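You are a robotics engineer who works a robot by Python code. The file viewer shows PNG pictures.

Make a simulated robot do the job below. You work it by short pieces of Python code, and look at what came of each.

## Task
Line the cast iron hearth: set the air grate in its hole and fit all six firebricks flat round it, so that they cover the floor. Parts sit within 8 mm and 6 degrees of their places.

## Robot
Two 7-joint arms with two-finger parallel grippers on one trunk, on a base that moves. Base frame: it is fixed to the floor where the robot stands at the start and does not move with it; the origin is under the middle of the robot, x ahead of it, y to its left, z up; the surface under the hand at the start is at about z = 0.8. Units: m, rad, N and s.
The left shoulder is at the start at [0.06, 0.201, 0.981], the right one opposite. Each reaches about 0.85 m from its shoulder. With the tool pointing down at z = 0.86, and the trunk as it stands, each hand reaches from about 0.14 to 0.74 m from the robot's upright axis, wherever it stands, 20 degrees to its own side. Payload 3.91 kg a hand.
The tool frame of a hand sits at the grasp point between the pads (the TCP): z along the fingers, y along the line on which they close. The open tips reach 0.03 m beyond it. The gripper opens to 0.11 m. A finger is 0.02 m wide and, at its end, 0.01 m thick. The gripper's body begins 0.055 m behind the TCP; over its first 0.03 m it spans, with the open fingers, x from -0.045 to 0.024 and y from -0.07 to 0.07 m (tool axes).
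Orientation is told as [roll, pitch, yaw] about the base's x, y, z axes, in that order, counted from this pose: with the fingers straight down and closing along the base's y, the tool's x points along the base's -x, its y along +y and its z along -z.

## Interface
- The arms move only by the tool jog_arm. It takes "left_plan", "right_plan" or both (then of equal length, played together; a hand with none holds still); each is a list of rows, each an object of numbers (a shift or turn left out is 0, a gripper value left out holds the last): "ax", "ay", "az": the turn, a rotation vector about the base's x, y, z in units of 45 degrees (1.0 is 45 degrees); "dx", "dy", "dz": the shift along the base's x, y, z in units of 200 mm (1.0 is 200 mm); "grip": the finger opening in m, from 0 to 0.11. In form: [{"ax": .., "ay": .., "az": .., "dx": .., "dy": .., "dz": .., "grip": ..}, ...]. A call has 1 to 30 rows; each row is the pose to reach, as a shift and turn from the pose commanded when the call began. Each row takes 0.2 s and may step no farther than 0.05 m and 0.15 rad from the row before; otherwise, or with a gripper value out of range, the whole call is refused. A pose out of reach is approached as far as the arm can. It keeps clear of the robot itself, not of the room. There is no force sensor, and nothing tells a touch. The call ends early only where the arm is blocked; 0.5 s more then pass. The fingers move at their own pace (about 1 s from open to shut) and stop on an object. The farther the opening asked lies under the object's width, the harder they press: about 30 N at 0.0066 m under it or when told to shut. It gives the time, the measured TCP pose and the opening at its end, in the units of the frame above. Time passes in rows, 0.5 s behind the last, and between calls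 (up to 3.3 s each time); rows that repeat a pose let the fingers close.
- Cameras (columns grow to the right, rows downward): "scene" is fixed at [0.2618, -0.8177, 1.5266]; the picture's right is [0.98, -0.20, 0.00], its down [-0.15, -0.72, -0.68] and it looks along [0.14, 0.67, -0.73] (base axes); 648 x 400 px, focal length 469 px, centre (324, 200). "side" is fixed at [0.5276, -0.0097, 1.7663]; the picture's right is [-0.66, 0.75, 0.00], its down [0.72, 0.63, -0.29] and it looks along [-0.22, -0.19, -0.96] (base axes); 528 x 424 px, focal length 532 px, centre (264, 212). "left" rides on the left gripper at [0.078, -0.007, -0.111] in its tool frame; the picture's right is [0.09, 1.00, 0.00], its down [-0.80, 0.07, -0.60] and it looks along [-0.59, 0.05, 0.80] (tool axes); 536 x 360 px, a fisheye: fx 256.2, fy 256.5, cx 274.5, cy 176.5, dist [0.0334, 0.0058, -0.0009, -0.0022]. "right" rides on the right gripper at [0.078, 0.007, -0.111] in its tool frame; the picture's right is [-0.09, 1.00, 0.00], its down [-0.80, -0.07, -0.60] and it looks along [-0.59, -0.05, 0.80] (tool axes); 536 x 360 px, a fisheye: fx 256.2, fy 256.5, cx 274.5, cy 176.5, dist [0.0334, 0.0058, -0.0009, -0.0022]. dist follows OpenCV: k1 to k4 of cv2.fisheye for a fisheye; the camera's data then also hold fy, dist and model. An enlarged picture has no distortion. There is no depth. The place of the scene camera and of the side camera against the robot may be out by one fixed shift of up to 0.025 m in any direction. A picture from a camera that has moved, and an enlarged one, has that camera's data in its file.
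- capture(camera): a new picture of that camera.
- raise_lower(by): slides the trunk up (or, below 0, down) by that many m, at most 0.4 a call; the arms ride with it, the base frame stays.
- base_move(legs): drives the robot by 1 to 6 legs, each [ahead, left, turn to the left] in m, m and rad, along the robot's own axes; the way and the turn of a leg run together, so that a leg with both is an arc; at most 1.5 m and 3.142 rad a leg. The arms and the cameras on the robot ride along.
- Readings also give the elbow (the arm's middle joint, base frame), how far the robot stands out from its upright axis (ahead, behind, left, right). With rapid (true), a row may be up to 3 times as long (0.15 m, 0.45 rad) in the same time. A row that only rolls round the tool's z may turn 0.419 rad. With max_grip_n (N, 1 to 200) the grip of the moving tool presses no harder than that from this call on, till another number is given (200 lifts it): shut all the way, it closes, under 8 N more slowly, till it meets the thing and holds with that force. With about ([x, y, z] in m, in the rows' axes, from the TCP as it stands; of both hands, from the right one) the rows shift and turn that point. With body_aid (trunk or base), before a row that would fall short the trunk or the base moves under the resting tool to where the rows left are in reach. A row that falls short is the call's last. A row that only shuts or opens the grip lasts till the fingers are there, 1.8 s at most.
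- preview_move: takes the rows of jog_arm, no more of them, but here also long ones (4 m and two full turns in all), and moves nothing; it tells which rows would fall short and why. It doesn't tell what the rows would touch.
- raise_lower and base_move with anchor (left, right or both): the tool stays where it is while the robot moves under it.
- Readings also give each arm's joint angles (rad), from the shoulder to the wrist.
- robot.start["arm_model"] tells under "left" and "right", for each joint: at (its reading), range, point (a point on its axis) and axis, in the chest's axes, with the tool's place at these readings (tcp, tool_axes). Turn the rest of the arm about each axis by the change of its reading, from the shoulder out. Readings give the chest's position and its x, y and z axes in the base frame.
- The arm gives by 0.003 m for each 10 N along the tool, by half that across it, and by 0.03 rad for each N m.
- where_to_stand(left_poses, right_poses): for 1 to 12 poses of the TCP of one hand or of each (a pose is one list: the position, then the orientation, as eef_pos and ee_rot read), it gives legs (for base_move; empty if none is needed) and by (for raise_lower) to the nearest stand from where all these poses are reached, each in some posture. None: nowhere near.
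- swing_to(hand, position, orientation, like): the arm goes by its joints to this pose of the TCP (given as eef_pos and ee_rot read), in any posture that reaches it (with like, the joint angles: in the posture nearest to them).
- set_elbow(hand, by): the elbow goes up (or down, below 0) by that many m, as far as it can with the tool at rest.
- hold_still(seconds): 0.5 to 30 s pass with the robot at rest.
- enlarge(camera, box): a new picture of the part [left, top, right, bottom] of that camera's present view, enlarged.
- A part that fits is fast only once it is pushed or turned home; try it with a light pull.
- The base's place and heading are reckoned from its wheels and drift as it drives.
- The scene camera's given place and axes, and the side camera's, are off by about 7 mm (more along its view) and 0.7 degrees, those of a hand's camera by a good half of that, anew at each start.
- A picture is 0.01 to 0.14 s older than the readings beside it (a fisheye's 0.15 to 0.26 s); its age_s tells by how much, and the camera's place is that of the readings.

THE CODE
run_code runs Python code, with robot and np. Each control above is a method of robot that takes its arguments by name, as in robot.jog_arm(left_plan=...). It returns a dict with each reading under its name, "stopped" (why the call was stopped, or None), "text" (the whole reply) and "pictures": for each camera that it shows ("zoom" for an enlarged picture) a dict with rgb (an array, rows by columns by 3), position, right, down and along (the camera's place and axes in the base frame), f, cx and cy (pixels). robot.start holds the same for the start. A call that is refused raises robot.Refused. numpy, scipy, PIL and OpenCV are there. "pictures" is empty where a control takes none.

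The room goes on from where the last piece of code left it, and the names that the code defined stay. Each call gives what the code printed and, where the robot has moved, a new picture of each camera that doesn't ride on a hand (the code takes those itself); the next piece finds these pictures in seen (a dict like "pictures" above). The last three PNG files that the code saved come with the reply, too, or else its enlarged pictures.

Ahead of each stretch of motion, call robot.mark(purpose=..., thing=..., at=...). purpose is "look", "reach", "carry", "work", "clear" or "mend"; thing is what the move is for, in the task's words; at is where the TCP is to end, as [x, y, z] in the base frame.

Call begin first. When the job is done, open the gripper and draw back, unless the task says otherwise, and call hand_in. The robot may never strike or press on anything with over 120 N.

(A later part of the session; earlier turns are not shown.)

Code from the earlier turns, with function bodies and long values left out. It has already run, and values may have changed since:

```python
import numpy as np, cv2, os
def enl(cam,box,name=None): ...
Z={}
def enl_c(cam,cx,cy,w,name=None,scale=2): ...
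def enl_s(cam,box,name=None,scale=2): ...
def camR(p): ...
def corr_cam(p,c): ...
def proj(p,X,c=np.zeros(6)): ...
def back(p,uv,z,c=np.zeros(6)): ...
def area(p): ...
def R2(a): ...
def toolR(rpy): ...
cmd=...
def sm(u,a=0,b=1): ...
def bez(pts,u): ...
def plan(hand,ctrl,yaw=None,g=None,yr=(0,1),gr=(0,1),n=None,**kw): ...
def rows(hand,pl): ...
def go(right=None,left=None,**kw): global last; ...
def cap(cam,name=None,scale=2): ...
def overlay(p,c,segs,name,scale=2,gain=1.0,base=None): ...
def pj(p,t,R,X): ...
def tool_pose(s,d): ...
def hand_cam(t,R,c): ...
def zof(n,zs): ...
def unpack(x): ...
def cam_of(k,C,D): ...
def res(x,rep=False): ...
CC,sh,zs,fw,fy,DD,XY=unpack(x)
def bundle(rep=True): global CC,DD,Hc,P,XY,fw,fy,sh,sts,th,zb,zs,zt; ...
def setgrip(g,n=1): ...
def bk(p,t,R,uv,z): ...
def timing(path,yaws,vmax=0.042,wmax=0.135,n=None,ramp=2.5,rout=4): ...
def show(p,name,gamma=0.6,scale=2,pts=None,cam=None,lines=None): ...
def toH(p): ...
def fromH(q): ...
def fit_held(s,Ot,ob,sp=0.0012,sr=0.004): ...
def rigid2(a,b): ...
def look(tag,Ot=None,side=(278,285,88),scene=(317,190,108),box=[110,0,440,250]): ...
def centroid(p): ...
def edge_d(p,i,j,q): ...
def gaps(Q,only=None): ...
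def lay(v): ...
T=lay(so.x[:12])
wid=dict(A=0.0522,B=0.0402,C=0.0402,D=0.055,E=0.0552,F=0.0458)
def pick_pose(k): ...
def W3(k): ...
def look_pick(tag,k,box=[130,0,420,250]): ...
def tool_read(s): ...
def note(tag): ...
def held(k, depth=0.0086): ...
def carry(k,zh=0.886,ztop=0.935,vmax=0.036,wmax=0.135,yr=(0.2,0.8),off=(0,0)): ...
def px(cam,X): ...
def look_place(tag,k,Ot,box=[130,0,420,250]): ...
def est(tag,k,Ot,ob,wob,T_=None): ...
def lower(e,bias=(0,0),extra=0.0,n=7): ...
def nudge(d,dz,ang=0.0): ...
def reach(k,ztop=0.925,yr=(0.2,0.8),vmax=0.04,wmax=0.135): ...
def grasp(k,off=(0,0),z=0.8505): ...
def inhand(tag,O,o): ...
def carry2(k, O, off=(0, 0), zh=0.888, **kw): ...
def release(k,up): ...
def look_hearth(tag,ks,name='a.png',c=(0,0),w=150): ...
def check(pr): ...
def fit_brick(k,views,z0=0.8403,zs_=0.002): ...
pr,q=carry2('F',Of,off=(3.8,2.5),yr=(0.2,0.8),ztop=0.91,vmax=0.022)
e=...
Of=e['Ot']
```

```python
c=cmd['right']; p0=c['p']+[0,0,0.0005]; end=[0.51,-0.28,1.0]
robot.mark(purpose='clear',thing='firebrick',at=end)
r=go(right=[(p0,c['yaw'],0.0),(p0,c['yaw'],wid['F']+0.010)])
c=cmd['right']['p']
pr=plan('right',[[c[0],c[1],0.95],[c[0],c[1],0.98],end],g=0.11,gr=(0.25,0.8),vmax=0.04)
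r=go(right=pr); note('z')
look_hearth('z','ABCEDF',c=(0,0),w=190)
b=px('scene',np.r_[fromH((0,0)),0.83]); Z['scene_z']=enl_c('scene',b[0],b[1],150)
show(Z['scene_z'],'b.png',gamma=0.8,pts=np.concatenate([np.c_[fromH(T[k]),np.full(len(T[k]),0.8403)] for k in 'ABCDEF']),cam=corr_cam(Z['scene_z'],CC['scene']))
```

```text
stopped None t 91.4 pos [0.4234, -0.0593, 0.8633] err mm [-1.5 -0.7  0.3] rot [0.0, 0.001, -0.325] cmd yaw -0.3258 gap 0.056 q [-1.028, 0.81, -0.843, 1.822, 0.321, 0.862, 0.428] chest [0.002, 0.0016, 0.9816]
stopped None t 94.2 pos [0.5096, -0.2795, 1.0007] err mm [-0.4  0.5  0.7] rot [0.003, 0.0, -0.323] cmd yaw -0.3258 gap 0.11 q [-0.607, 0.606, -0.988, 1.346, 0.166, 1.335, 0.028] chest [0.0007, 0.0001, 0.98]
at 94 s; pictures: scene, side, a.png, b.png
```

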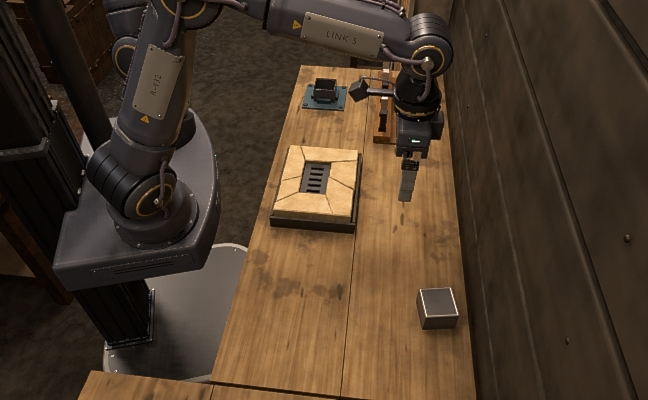

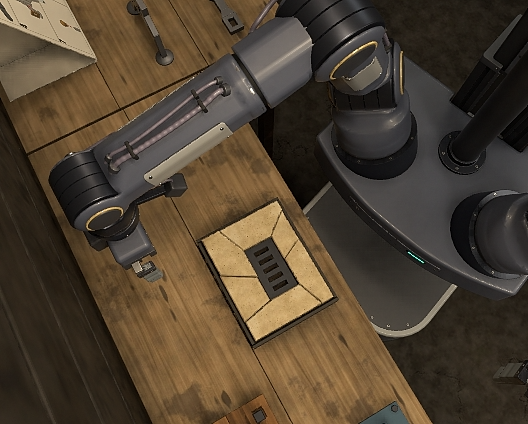

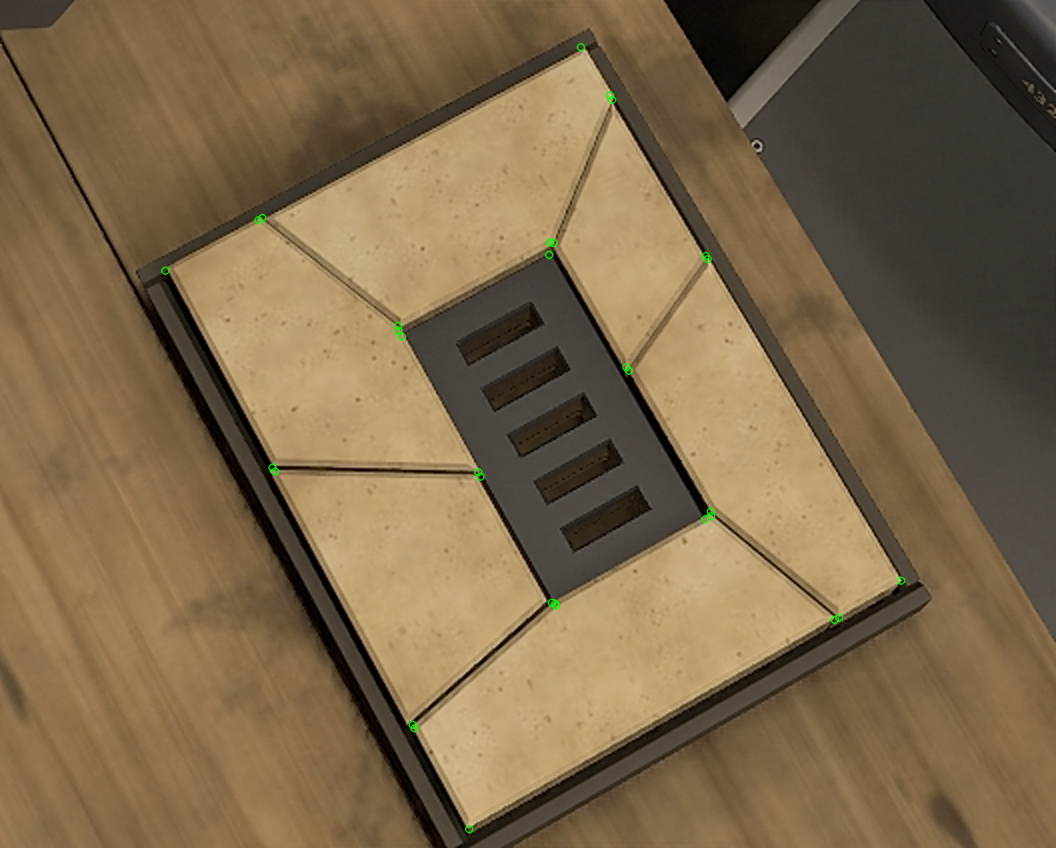

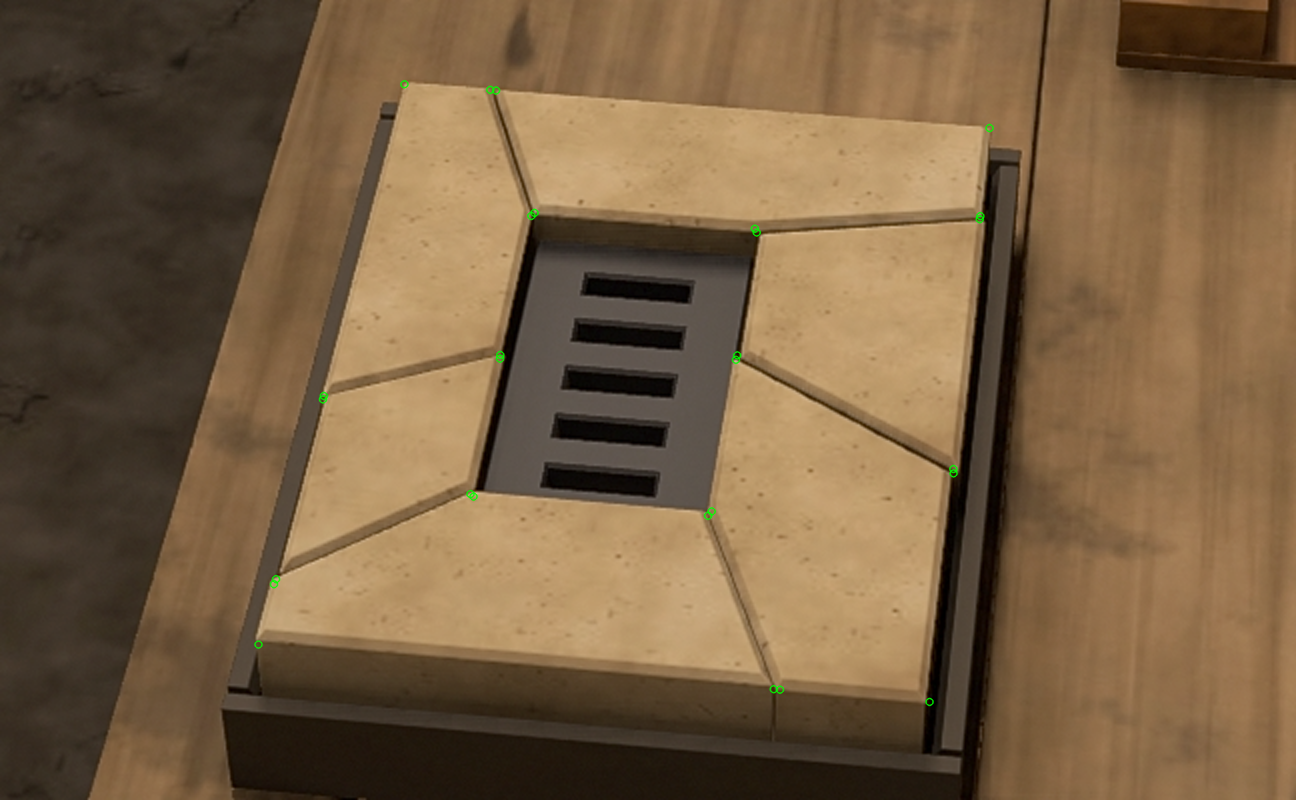

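Request:
hand_in()

```text
Handed in.
```

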